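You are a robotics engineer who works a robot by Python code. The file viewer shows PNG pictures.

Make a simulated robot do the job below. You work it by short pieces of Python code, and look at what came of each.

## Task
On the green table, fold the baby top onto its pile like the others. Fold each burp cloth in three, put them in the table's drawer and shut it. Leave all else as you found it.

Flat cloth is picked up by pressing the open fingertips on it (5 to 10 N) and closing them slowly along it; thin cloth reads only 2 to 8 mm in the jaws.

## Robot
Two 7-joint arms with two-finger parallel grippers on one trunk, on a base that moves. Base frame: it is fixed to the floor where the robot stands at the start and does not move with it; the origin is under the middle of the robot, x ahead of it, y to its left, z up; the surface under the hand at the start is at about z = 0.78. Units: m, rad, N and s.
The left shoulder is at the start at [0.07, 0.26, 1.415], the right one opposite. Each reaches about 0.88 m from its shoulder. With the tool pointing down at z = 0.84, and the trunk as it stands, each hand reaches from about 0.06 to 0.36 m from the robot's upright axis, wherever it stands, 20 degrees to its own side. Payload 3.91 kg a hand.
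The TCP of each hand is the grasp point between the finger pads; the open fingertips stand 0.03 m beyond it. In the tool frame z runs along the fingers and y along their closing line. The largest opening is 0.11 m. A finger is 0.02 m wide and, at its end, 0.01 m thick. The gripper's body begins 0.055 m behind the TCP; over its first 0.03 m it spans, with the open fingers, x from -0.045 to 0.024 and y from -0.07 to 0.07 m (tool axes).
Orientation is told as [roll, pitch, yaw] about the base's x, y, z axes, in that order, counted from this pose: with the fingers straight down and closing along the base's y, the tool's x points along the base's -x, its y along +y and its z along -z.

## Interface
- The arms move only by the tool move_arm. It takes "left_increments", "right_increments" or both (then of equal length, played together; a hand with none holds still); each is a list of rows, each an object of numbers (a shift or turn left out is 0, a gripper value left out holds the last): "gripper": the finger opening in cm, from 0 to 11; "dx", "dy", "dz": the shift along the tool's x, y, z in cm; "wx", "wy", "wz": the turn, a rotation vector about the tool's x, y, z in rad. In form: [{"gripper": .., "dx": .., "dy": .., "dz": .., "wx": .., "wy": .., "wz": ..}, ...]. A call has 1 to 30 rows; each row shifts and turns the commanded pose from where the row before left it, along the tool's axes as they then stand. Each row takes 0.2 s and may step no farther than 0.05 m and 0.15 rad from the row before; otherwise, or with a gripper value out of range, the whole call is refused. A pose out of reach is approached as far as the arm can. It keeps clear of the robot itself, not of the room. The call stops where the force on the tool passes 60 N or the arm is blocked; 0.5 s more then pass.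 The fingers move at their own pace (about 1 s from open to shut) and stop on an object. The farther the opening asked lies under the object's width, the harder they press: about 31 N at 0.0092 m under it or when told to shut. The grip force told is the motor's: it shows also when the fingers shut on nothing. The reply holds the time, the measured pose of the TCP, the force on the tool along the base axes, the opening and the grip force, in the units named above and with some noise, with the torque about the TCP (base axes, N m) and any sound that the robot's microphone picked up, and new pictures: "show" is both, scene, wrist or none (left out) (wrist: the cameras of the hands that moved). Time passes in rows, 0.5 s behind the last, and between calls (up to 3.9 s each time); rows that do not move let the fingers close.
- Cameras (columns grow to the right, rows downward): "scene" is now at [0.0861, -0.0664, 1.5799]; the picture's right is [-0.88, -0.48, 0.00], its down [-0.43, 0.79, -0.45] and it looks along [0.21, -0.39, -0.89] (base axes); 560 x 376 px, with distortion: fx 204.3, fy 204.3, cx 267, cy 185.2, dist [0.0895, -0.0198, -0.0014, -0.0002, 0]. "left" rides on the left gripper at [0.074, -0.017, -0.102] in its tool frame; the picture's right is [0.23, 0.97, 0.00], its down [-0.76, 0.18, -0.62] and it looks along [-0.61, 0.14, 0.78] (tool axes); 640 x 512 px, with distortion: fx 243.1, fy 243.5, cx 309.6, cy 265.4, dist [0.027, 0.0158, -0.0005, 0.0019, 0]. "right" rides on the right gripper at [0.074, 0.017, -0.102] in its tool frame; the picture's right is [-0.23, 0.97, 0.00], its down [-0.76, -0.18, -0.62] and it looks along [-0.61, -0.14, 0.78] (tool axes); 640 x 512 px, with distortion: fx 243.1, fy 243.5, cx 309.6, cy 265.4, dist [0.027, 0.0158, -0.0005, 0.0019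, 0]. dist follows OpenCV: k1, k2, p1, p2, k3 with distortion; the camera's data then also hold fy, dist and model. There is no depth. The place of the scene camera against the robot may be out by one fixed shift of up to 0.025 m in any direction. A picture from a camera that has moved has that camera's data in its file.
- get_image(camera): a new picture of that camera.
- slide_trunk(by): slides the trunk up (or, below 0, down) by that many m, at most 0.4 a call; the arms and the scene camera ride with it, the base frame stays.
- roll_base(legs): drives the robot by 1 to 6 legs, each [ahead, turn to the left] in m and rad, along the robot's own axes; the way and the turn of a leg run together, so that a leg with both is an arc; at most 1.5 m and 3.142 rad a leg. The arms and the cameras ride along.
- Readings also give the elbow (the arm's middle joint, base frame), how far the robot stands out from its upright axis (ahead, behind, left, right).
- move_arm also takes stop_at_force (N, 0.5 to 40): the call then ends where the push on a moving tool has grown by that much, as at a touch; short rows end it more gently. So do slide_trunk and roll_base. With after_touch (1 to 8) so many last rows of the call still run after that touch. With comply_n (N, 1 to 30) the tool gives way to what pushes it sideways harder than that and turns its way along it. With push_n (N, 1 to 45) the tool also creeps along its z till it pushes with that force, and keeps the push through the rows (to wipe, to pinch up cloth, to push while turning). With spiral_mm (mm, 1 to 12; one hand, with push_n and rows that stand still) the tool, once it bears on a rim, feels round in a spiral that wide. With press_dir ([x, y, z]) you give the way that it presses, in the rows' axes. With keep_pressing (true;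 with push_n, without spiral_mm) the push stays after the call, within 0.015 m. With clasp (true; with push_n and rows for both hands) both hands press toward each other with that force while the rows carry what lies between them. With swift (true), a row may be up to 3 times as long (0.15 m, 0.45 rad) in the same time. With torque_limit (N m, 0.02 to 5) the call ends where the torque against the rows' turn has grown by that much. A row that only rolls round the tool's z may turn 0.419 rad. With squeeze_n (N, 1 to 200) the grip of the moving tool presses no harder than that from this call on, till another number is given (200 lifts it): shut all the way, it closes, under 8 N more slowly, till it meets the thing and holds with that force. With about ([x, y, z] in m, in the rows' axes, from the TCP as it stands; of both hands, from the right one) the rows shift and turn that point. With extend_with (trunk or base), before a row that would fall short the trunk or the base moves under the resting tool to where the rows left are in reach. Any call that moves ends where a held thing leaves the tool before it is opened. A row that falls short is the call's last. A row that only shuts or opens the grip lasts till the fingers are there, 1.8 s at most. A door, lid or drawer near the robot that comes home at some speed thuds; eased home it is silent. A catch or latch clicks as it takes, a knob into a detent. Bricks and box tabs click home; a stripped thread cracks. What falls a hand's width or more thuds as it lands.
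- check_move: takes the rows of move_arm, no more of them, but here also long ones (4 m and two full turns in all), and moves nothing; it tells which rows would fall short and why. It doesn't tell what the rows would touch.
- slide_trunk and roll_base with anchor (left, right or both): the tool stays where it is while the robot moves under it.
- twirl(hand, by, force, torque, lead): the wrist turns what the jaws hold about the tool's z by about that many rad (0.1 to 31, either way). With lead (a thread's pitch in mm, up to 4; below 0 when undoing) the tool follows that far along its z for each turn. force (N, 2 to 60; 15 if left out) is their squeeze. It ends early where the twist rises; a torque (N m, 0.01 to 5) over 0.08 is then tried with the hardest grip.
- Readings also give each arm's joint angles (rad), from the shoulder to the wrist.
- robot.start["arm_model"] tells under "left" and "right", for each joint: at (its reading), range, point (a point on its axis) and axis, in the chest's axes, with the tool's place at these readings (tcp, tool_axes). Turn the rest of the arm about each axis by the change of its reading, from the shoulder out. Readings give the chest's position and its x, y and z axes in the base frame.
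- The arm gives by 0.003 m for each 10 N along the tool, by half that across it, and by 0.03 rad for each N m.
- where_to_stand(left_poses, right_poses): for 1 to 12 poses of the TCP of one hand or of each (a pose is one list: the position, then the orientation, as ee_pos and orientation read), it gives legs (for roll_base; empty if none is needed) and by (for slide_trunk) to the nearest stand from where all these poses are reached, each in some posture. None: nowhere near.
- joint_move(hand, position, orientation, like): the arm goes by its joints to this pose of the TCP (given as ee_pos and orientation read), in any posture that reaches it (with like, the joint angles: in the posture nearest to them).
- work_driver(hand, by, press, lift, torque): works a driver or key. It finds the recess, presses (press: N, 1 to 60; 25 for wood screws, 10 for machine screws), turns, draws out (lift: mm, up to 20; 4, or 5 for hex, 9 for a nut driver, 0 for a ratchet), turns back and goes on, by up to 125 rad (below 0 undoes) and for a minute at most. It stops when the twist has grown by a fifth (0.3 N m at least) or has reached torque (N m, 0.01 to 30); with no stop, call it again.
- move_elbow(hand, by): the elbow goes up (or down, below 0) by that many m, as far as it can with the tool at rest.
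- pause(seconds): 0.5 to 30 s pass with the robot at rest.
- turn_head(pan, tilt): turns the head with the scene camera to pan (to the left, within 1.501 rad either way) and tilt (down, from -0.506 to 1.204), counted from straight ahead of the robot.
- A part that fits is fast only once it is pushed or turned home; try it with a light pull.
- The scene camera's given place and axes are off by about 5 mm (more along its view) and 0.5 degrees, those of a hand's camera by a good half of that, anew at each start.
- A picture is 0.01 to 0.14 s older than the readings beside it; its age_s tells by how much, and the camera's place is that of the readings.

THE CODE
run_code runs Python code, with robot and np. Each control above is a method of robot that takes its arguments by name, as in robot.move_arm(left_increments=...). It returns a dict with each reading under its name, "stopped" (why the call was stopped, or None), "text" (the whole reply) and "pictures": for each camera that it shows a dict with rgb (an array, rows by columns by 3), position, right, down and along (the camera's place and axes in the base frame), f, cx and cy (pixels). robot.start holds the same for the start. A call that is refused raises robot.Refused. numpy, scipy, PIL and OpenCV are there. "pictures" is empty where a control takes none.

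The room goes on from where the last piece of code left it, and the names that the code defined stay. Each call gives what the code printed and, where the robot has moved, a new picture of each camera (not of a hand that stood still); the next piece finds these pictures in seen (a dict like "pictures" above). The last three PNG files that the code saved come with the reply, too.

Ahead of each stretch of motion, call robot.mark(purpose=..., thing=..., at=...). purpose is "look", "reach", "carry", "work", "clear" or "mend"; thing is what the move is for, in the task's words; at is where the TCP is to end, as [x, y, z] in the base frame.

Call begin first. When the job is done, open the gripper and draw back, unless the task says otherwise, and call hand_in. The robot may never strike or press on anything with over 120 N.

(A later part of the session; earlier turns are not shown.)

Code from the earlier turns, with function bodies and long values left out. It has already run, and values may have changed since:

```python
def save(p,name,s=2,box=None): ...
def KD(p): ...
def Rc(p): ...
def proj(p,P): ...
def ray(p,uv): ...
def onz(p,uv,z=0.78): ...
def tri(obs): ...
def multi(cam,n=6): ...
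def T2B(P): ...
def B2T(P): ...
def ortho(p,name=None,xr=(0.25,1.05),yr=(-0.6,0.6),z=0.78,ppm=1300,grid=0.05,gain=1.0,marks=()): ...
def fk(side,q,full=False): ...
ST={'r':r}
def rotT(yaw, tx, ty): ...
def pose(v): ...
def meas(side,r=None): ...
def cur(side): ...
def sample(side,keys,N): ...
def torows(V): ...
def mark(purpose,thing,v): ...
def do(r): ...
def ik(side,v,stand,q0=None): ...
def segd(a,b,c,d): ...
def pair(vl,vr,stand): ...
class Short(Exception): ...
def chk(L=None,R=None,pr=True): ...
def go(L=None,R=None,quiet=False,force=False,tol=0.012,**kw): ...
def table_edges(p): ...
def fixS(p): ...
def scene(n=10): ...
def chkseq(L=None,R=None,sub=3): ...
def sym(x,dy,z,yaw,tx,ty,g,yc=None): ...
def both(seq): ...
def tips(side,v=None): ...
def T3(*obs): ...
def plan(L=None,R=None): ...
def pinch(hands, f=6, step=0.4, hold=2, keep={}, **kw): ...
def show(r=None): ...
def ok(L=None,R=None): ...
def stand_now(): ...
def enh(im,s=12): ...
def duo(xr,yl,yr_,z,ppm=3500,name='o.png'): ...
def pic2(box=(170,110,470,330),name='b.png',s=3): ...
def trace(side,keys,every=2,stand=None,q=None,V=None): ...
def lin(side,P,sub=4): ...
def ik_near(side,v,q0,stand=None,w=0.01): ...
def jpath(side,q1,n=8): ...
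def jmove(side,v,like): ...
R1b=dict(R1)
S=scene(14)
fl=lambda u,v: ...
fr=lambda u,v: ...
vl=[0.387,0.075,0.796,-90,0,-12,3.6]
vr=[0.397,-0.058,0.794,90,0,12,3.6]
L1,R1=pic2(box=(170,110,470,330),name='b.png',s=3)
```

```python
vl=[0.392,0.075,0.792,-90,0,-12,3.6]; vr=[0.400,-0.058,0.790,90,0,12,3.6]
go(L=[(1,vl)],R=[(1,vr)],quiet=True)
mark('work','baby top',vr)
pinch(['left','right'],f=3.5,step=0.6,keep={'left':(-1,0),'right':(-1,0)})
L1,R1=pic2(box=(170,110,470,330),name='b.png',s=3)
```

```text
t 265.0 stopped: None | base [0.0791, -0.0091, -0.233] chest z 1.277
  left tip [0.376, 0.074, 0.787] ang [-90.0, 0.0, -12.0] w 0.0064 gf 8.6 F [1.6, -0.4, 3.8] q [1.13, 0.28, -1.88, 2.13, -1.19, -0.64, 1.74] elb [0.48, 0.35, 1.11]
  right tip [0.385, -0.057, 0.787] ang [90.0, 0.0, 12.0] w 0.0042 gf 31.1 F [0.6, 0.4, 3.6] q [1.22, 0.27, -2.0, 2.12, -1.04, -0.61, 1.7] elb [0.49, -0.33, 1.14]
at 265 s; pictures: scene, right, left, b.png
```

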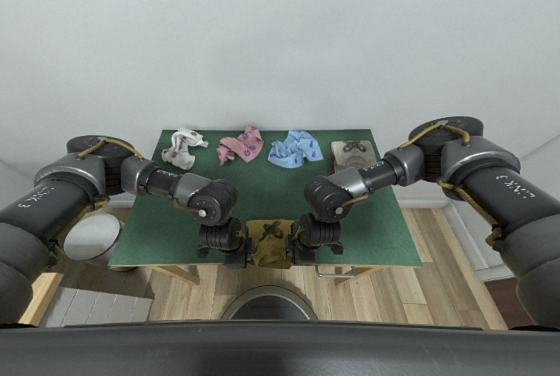

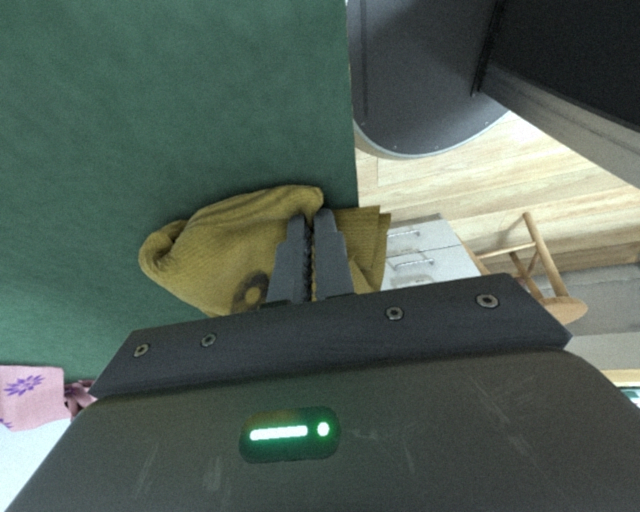

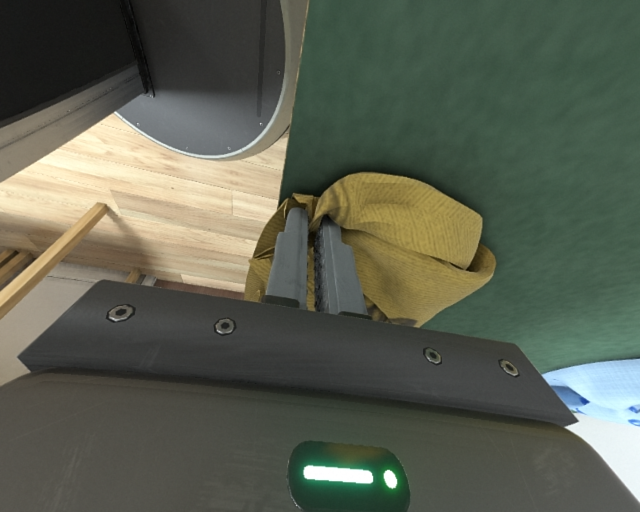

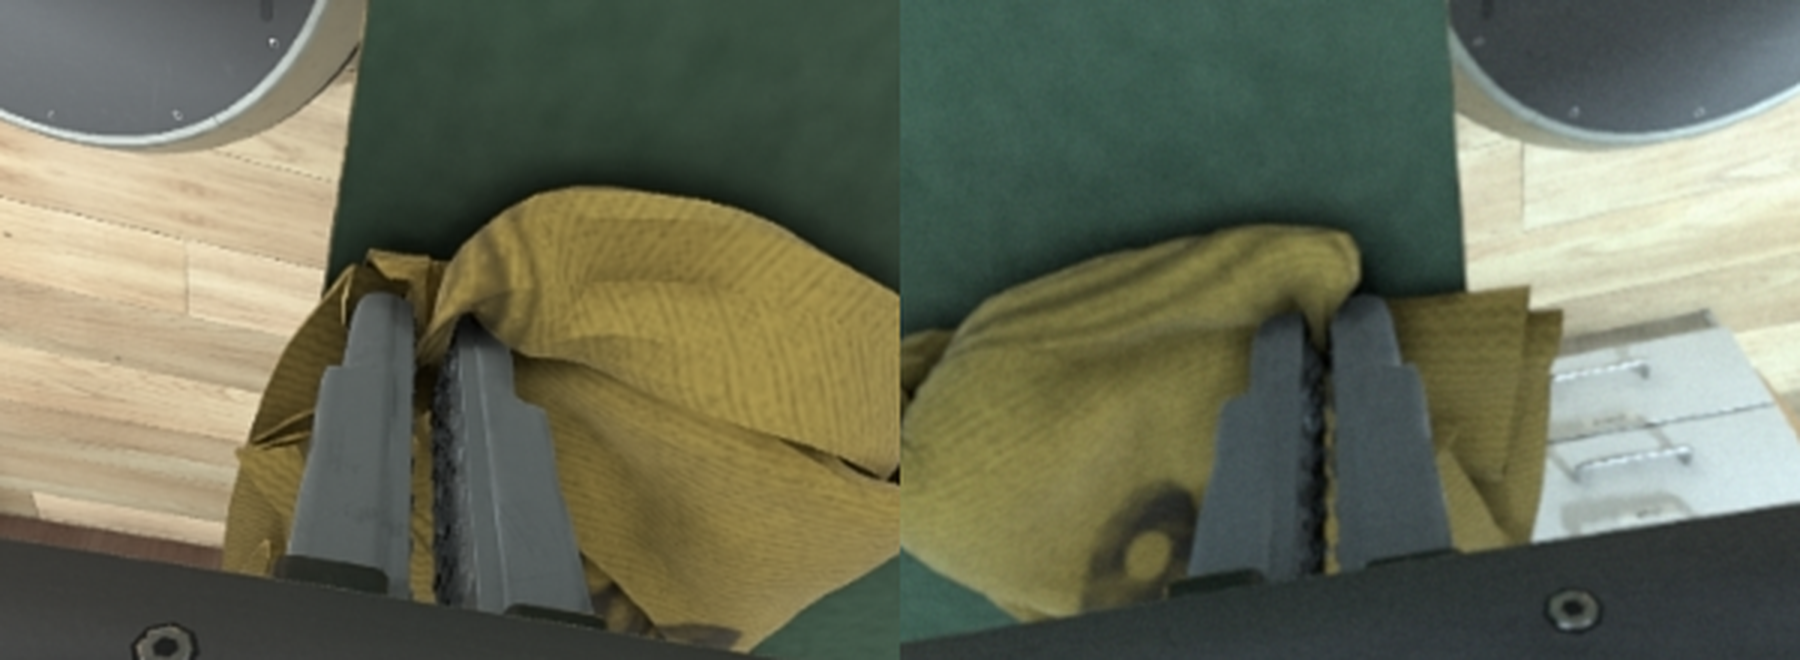

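```python
vl=[0.395,0.075,0.845,-90,0,-12,0]; vr=[0.402,-0.060,0.845,90,0,12,0]
mark('work','baby top',vr)
go(L=[(4,vl)],R=[(4,vr)])
L1,R1=pic2(box=(140,90,500,330),name='b.png',s=2.5)
S=scene(10); save(S,'s.png',6,box=(200,180,340,300))
```

```text
t 266.2 stopped: None | base [0.0791, -0.0091, -0.233] chest z 1.2763
  left tip [0.395, 0.075, 0.844] ang [-90.0, -0.0, -12.0] w 0.0056 gf 5.6 F [0.3, -0.2, -0.5] q [1.31, 0.26, -1.89, 2.24, -1.2, -0.51, 1.87] elb [0.51, 0.34, 1.17]
  right tip [0.402, -0.06, 0.844] ang [90.0, -0.0, 12.0] w 0.0042 gf 30.8 F [-0.1, 0.5, -0.3] q [1.36, 0.27, -1.94, 2.22, -1.13, -0.48, 1.85] elb [0.51, -0.32, 1.19]
at 266 s; pictures: scene, right, left, b.png, s.png
```

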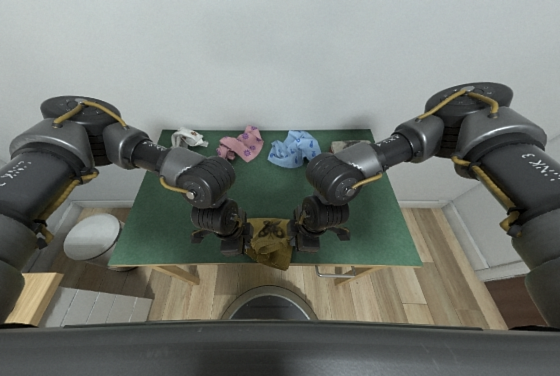

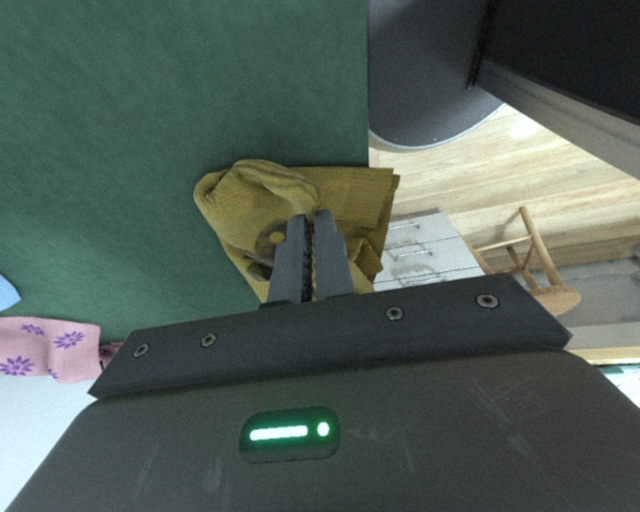

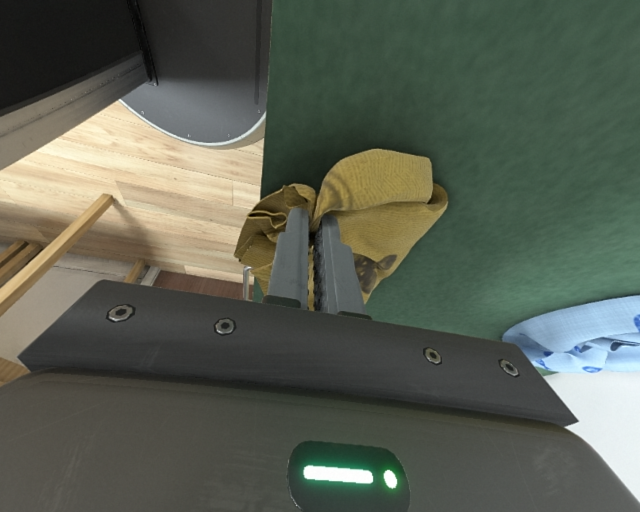

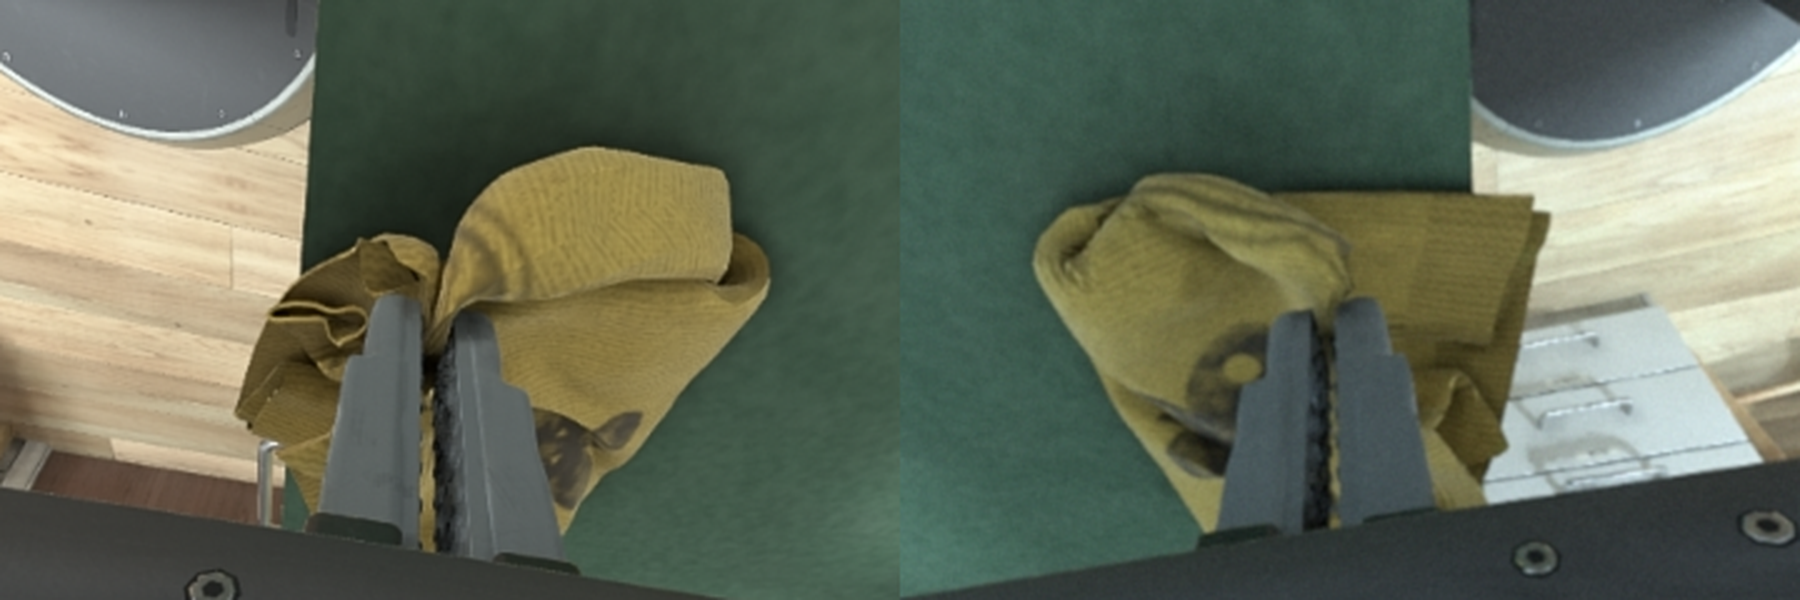

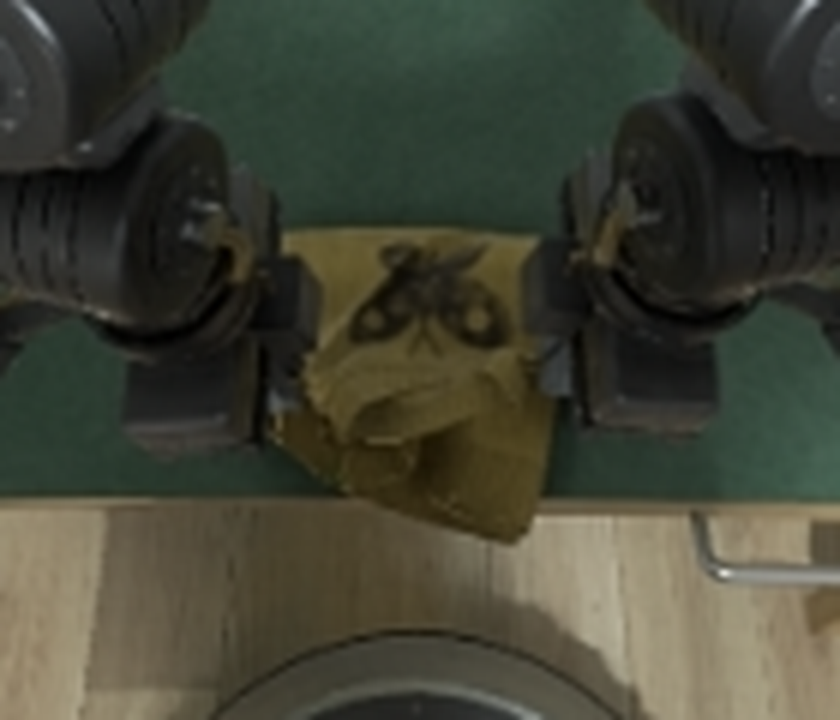

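```python
vl=[0.368,0.078,0.797,-90,0,-12,0]
mark('mend','baby top',vl)
go(L=[(3,vl),(4,[0.366,0.078,0.797,-90,0,-12,0]),(5,[0.364,0.078,0.798,-90,0,-12,4.0]),(6,[0.364,0.078,0.798,-90,0,-12,4.0]),(7,[0.366,0.078,0.803,-90,0,-12,4.0])])
L1,R1=pic2(box=(140,90,500,330),name='b.png',s=2.5)
S=scene(10); save(S,'s.png',6,box=(200,180,340,300))
```

```text
t 268.0 stopped: None | base [0.0791, -0.0091, -0.233] chest z 1.2764
  left tip [0.366, 0.078, 0.802] ang [-90.0, -0.0, -12.0] w 0.0396 gf 0.1 F [-0.1, -0.3, -0.3] q [1.19, 0.26, -1.94, 2.21, -1.17, -0.64, 1.83] elb [0.49, 0.34, 1.13]
  right tip [0.402, -0.06, 0.844] ang [90.0, -0.0, 12.0] w 0.0042 gf 30.6 F [-0.3, 0.3, -0.3] q [1.36, 0.27, -1.94, 2.22, -1.13, -0.48, 1.85] elb [0.51, -0.32, 1.19]
at 268 s; pictures: scene, left, b.png, s.png
```

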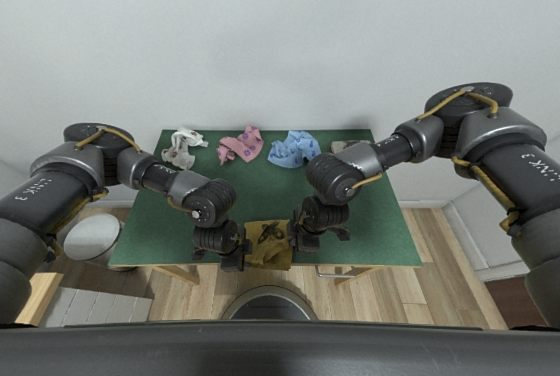

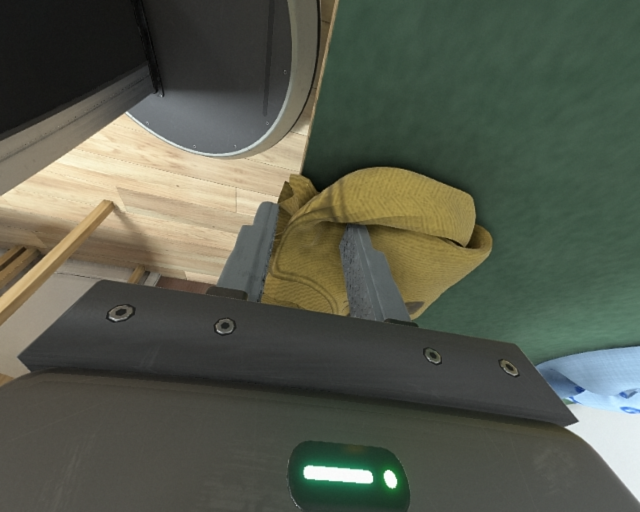

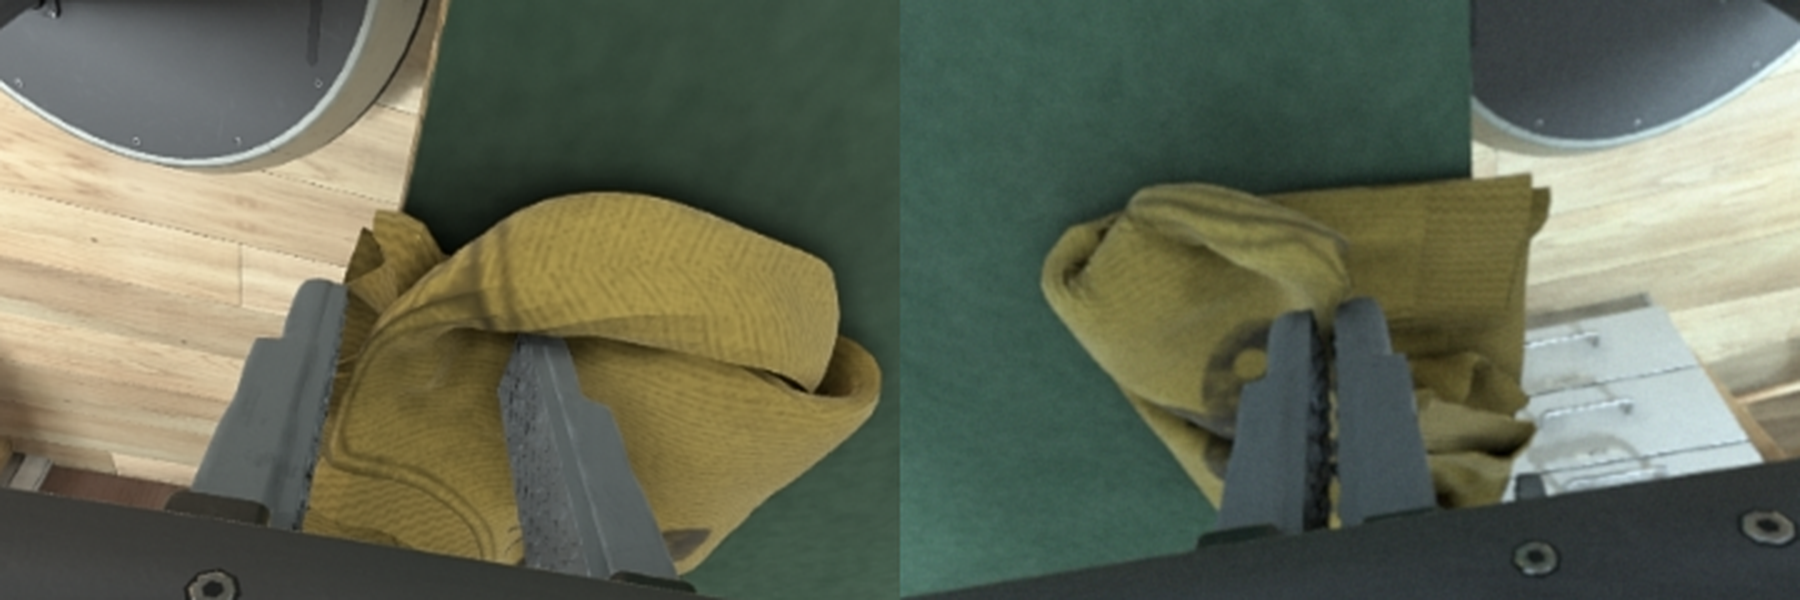

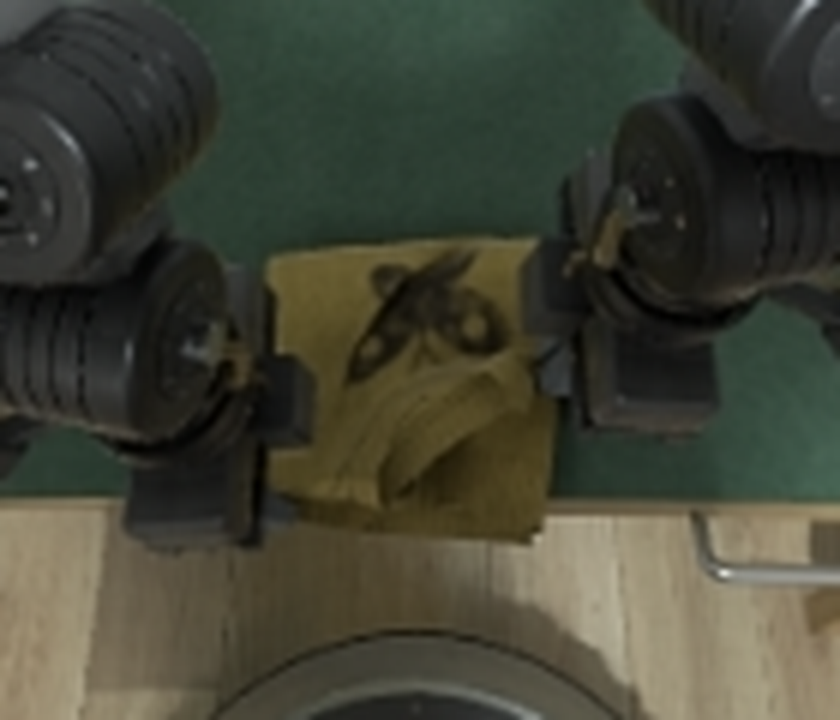

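```python
mark('mend','baby top',[0.40,0.075,0.845,-90,0,-12])
go(L=[(1,[0.364,0.078,0.800,-90,0,-12,0]),(4,[0.362,0.078,0.800,-90,0,-12,0])],quiet=True)
print(ST['r']['left_width'],ST['r']['left_grasp_force'])
go(L=[(4,[0.395,0.075,0.845,-90,0,-12,0])])
L1,R1=pic2(box=(140,90,500,330),name='b.png',s=2.5)
S=scene(10); save(S,'s.png',6,box=(200,180,340,300))
```

```text
0.0035 31.2
t 270.7 stopped: None | base [0.0791, -0.0091, -0.233] chest z 1.2764
  left tip [0.394, 0.075, 0.846] ang [-90.0, -0.0, -12.0] w 0.0034 gf 31.1 F [0.1, -0.7, -0.4] q [1.31, 0.26, -1.88, 2.24, -1.22, -0.5, 1.9] elb [0.51, 0.34, 1.17]
  right tip [0.402, -0.06, 0.844] ang [90.0, -0.0, 12.0] w 0.0042 gf 31.3 F [0.2, 0.1, -0.4] q [1.36, 0.27, -1.94, 2.22, -1.13, -0.48, 1.85] elb [0.51, -0.32, 1.19]
at 271 s; pictures: scene, left, b.png, s.png
```

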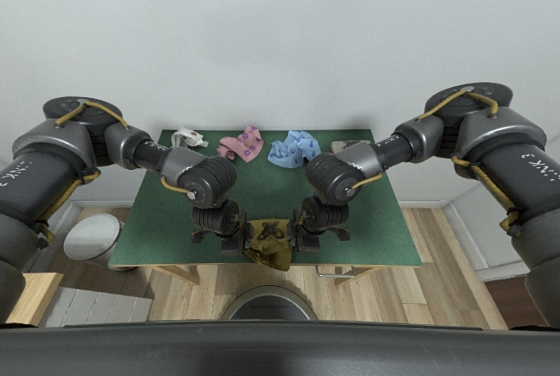

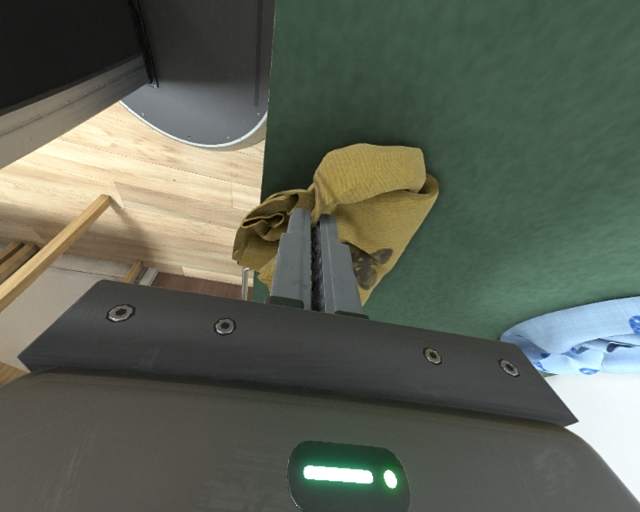

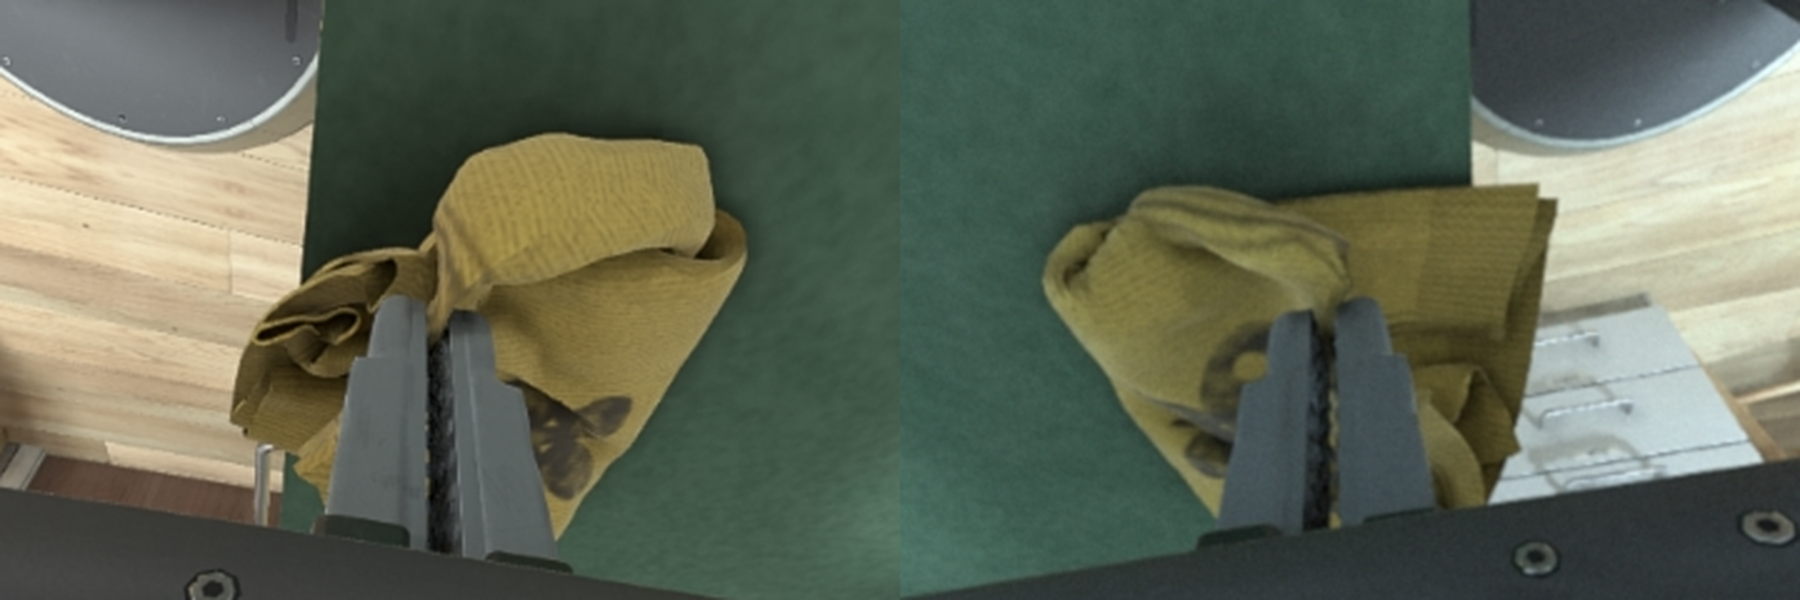

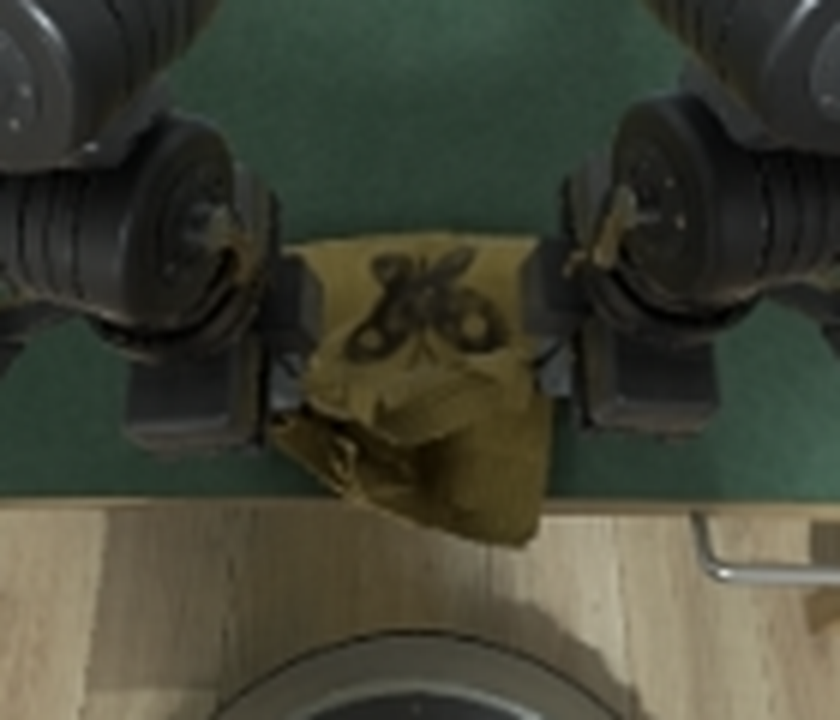

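```python
vl=[0.43,0.10,0.90,-90,0,-14,4.5]; vr=[0.45,-0.055,0.895,90,0,12,0]
mark('mend','baby top',vr)
go(L=[(2,[0.378,0.078,0.818,-90,0,-12,0]),(3,[0.376,0.078,0.816,-90,0,-12,4.5]),(5,[0.376,0.078,0.818,-90,0,-12,4.5]),(8,[0.385,0.09,0.87,-90,0,-13,4.5]),(11,vl)],
   R=[(7,cur('right')),(11,vr)])
L1,R1=pic2(box=(140,60,500,330),name='b.png',s=2.5)
S=scene(10); save(S,'s.png',6,box=(200,180,340,300))
```

```text
t 273.4 stopped: None | base [0.0791, -0.0091, -0.233] chest z 1.2774
  left tip [0.43, 0.101, 0.9] ang [-90.0, -0.0, -14.0] w 0.0447 gf 0.0 F [0.3, -0.3, -0.2] q [1.44, 0.41, -1.79, 2.3, -1.2, -0.34, 1.81] elb [0.51, 0.39, 1.22]
  right tip [0.45, -0.055, 0.895] ang [90.0, -0.0, 12.0] w 0.0042 gf 31.6 F [-0.1, 0.4, -0.5] q [1.49, 0.3, -1.85, 2.17, -1.15, -0.29, 1.81] elb [0.52, -0.33, 1.24]
at 274 s; pictures: scene, right, left, b.png, s.png
```

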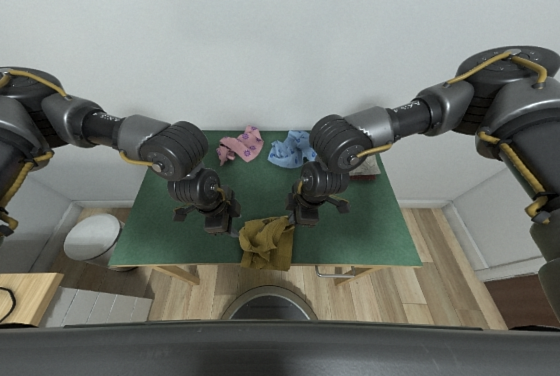

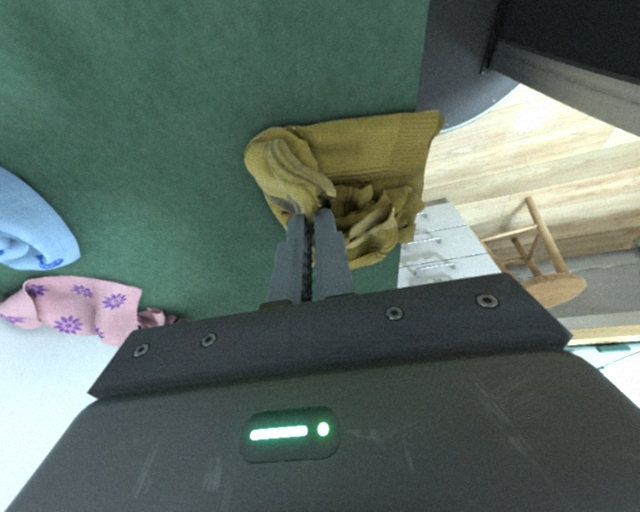

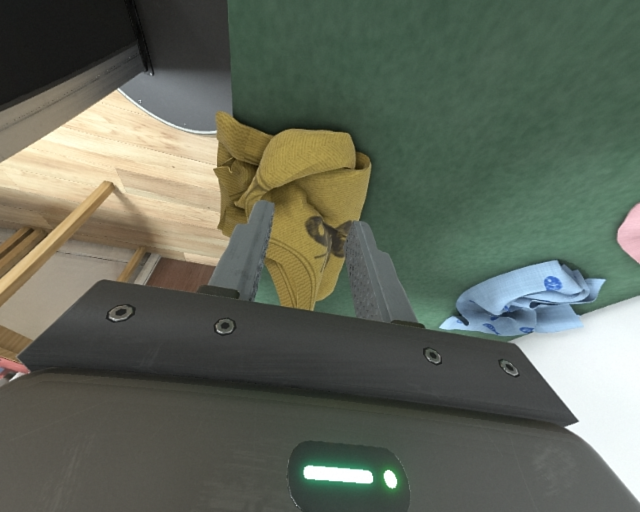

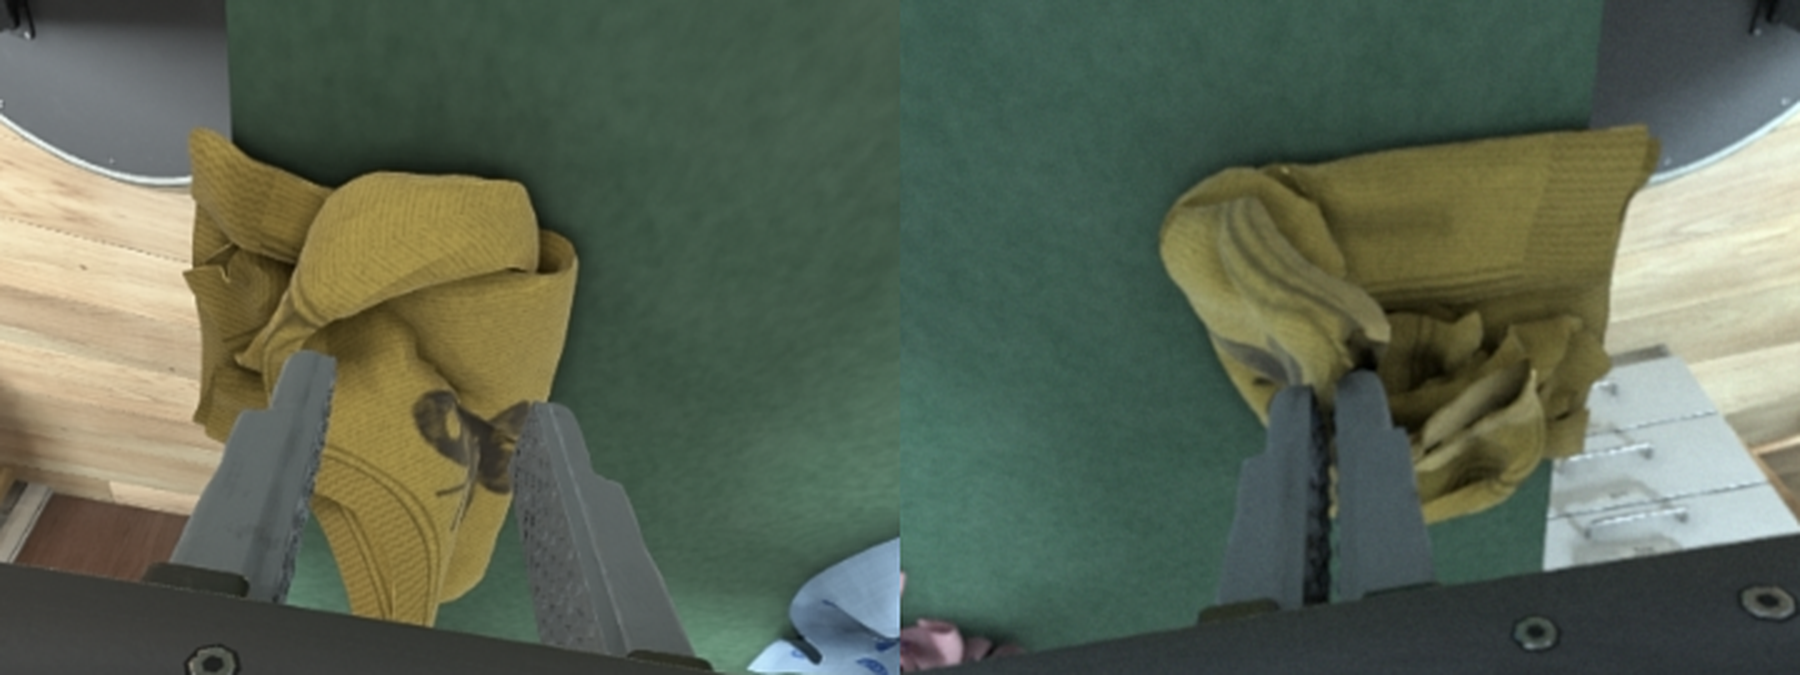

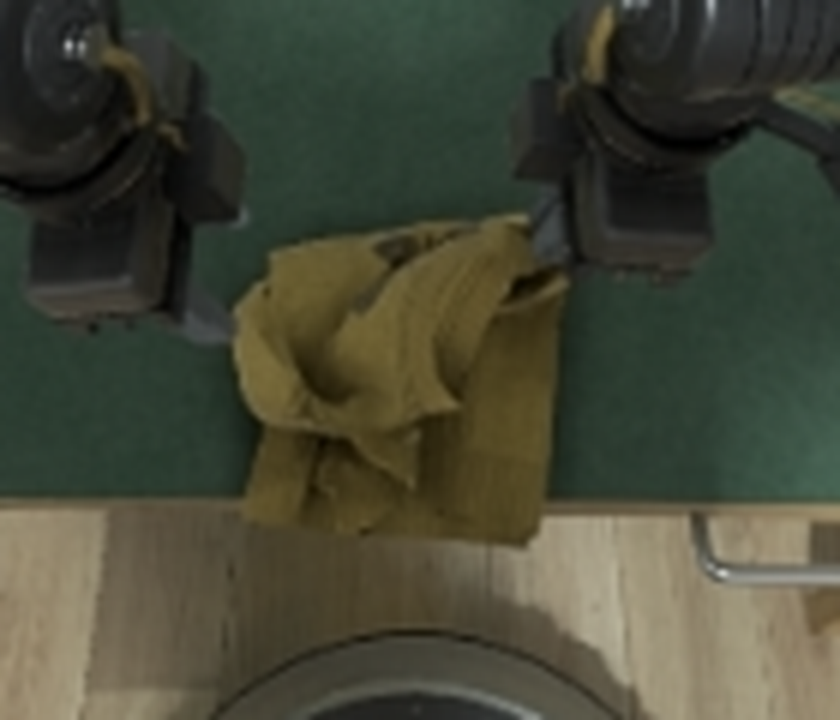

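```python
L1=multi('left',6);R1=multi('right',6);S=scene(14)
save(L1,'l.png',6,box=(200,100,400,300)); 
R1b=dict(R1); R1b['rgb']=np.clip(R1['rgb']*1.5,0,255).astype(np.uint8); save(R1b,'r.png',6,box=(240,100,450,290))
Sb=dict(S); Sb['rgb']=np.clip(S['rgb']*1.8,0,255).astype(np.uint8); save(Sb,'s.png',12,box=(225,200,305,280))
```

```text
at 274 s; pictures: l.png, r.png, s.png
```

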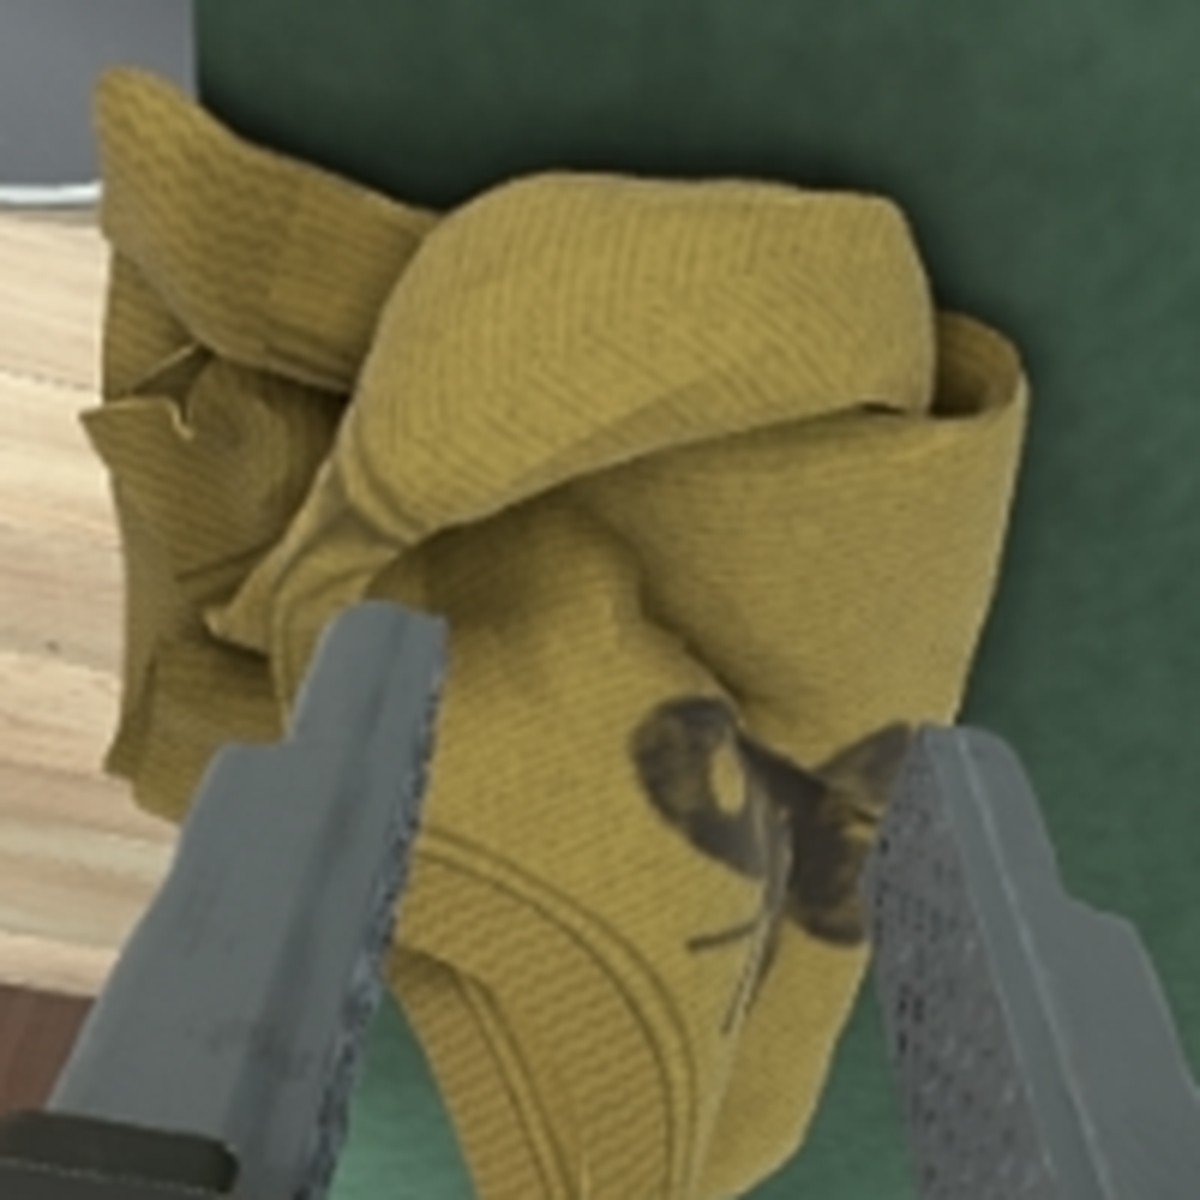

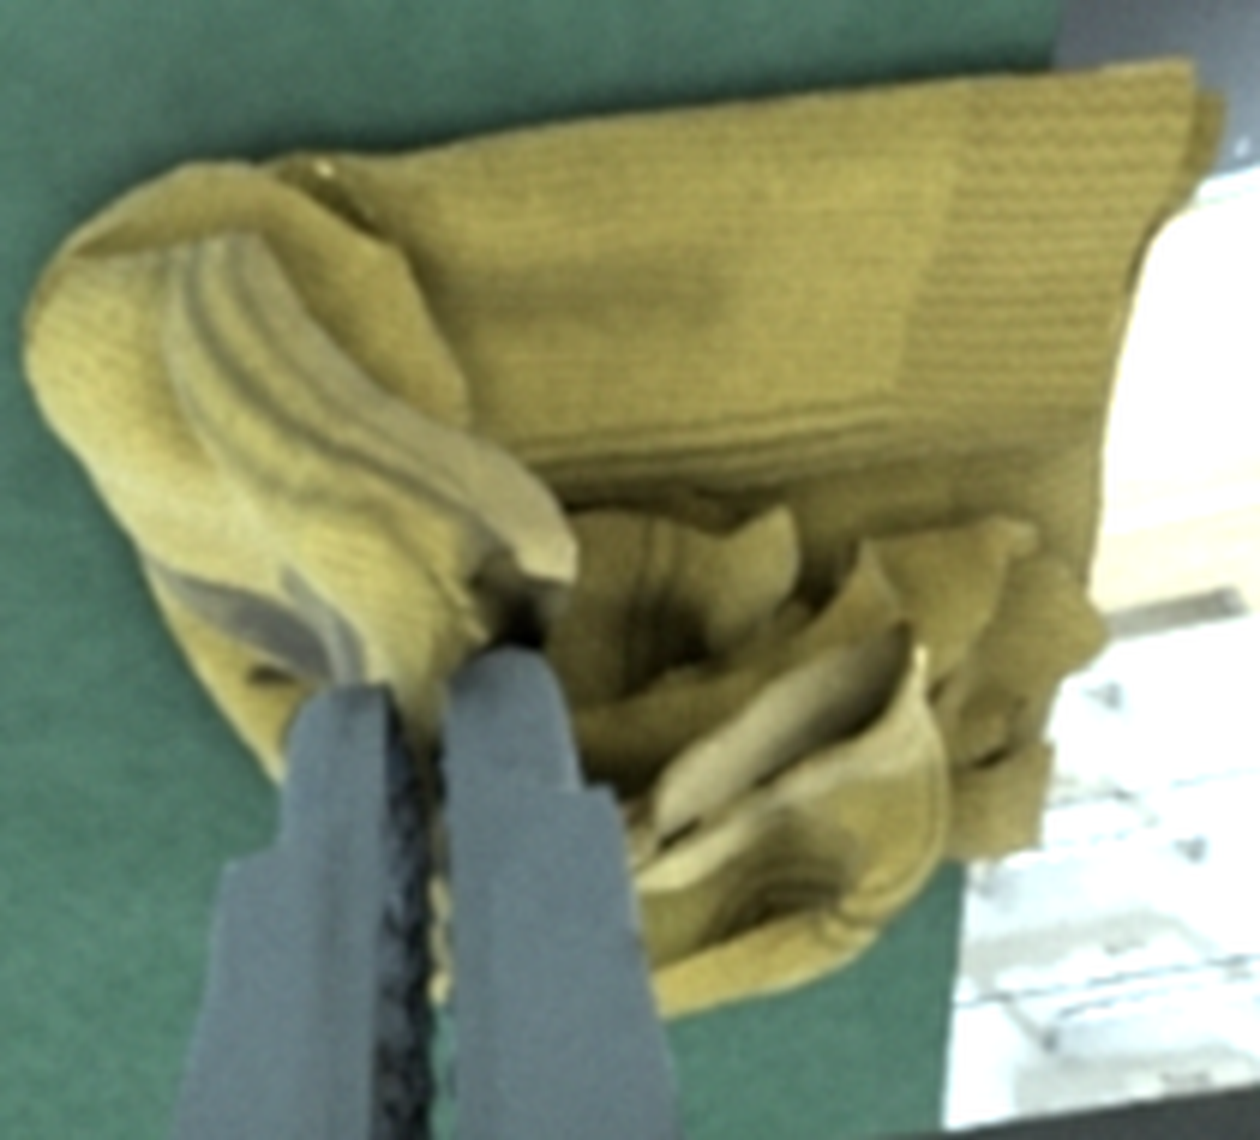

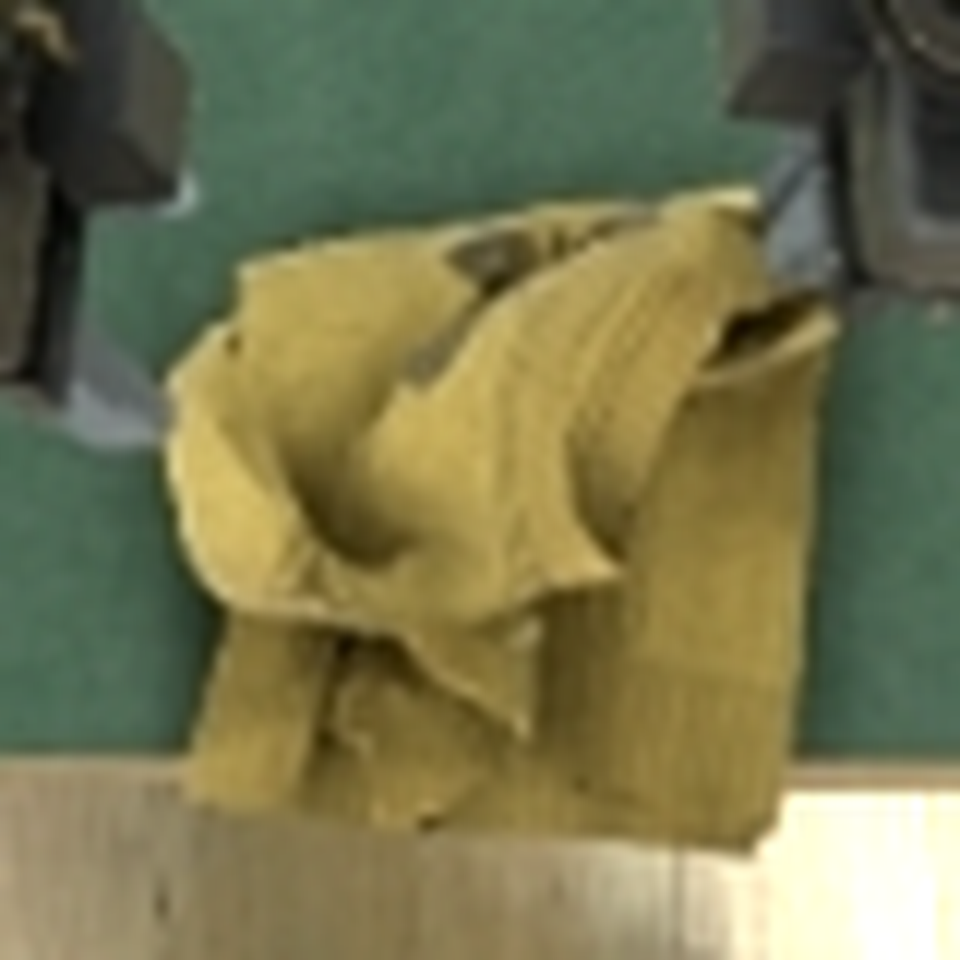

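```python
fl=lambda u,v:(L1,(200+u/6,100+v/6)); fr=lambda u,v:(R1,(240+u/6,100+v/6)); fs=lambda u,v:(S,(225+u/12,200+v/12))
print('armhole top',T3(fl(345,490),fr(865,925)),T3(fl(345,490),fr(865,925),fs(300,600)))
print('collar pt',T3(fr(918,650),fs(620,575)))
print('mid shoulder',T3(fl(275,630),fr(935,850),fs(440,620)))
print('cuff pt',T3(fl(205,612),fr(865,540),fs(525,735)))
```

```text
armhole top (array([0.385, 0.07 , 0.823]), [[0.6, 0.1], [0.5, -0.0]]) (array([0.383, 0.073, 0.822]), [[-1.5, -4.3], [2.2, 0.4], [1.1, -1.4]])
collar pt (array([ 0.382, -0.004,  0.834]), [[0.1, -0.1], [-0.0, -0.0]])
mid shoulder (array([0.375, 0.044, 0.828]), [[-1.4, 1.3], [0.8, -2.5], [-0.9, -0.8]])
cuff pt (array([0.362, 0.016, 0.784]), [[7.7, -4.0], [14.3, -0.7], [1.3, -2.3]])
at 274 s; pictures: none, as the robot has not moved
```

```python
vg=[0.384,0.053,0.810,-90,0,-15,3.6]
mark('mend','baby top',vg)
go(L=[(3,[0.392,0.066,0.855,-90,0,-15,3.6]),(6,vg)],quiet=True)
La=multi('left',2)
go(L=[(1,vg[:6]+[0]),(4,vg[:6]+[0])],quiet=True); print(ST['r']['left_width'],ST['r']['left_grasp_force'])
vl=[0.44,0.075,0.89,-90,0,-13,0]
mark('work','baby top',vl)
go(L=[(2,[0.395,0.06,0.845,-90,0,-14,0]),(5,vl)])
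save(La,'l.png',3,box=(170,110,470,330))
L1,R1=pic2(box=(140,60,500,330),name='b.png',s=2.5)
S=scene(10); Sb=dict(S); Sb['rgb']=np.clip(S['rgb']*1.6,0,255).astype(np.uint8); save(Sb,'s.png',7,box=(200,180,340,300))
```

```text
0.0027 31.7
t 278.7 stopped: None | base [0.0791, -0.0091, -0.233] chest z 1.2771
  left tip [0.44, 0.075, 0.89] ang [-90.0, 0.0, -13.0] w 0.0027 gf 31.0 F [0.4, -0.4, -0.2] q [1.42, 0.32, -1.79, 2.21, -1.22, -0.34, 1.82] elb [0.51, 0.36, 1.21]
  right tip [0.45, -0.055, 0.895] ang [90.0, -0.0, 12.0] w 0.0042 gf 31.3 F [-0.0, 0.1, -0.3] q [1.49, 0.3, -1.85, 2.17, -1.15, -0.29, 1.81] elb [0.52, -0.33, 1.24]
at 279 s; pictures: scene, left, l.png, b.png, s.png
```

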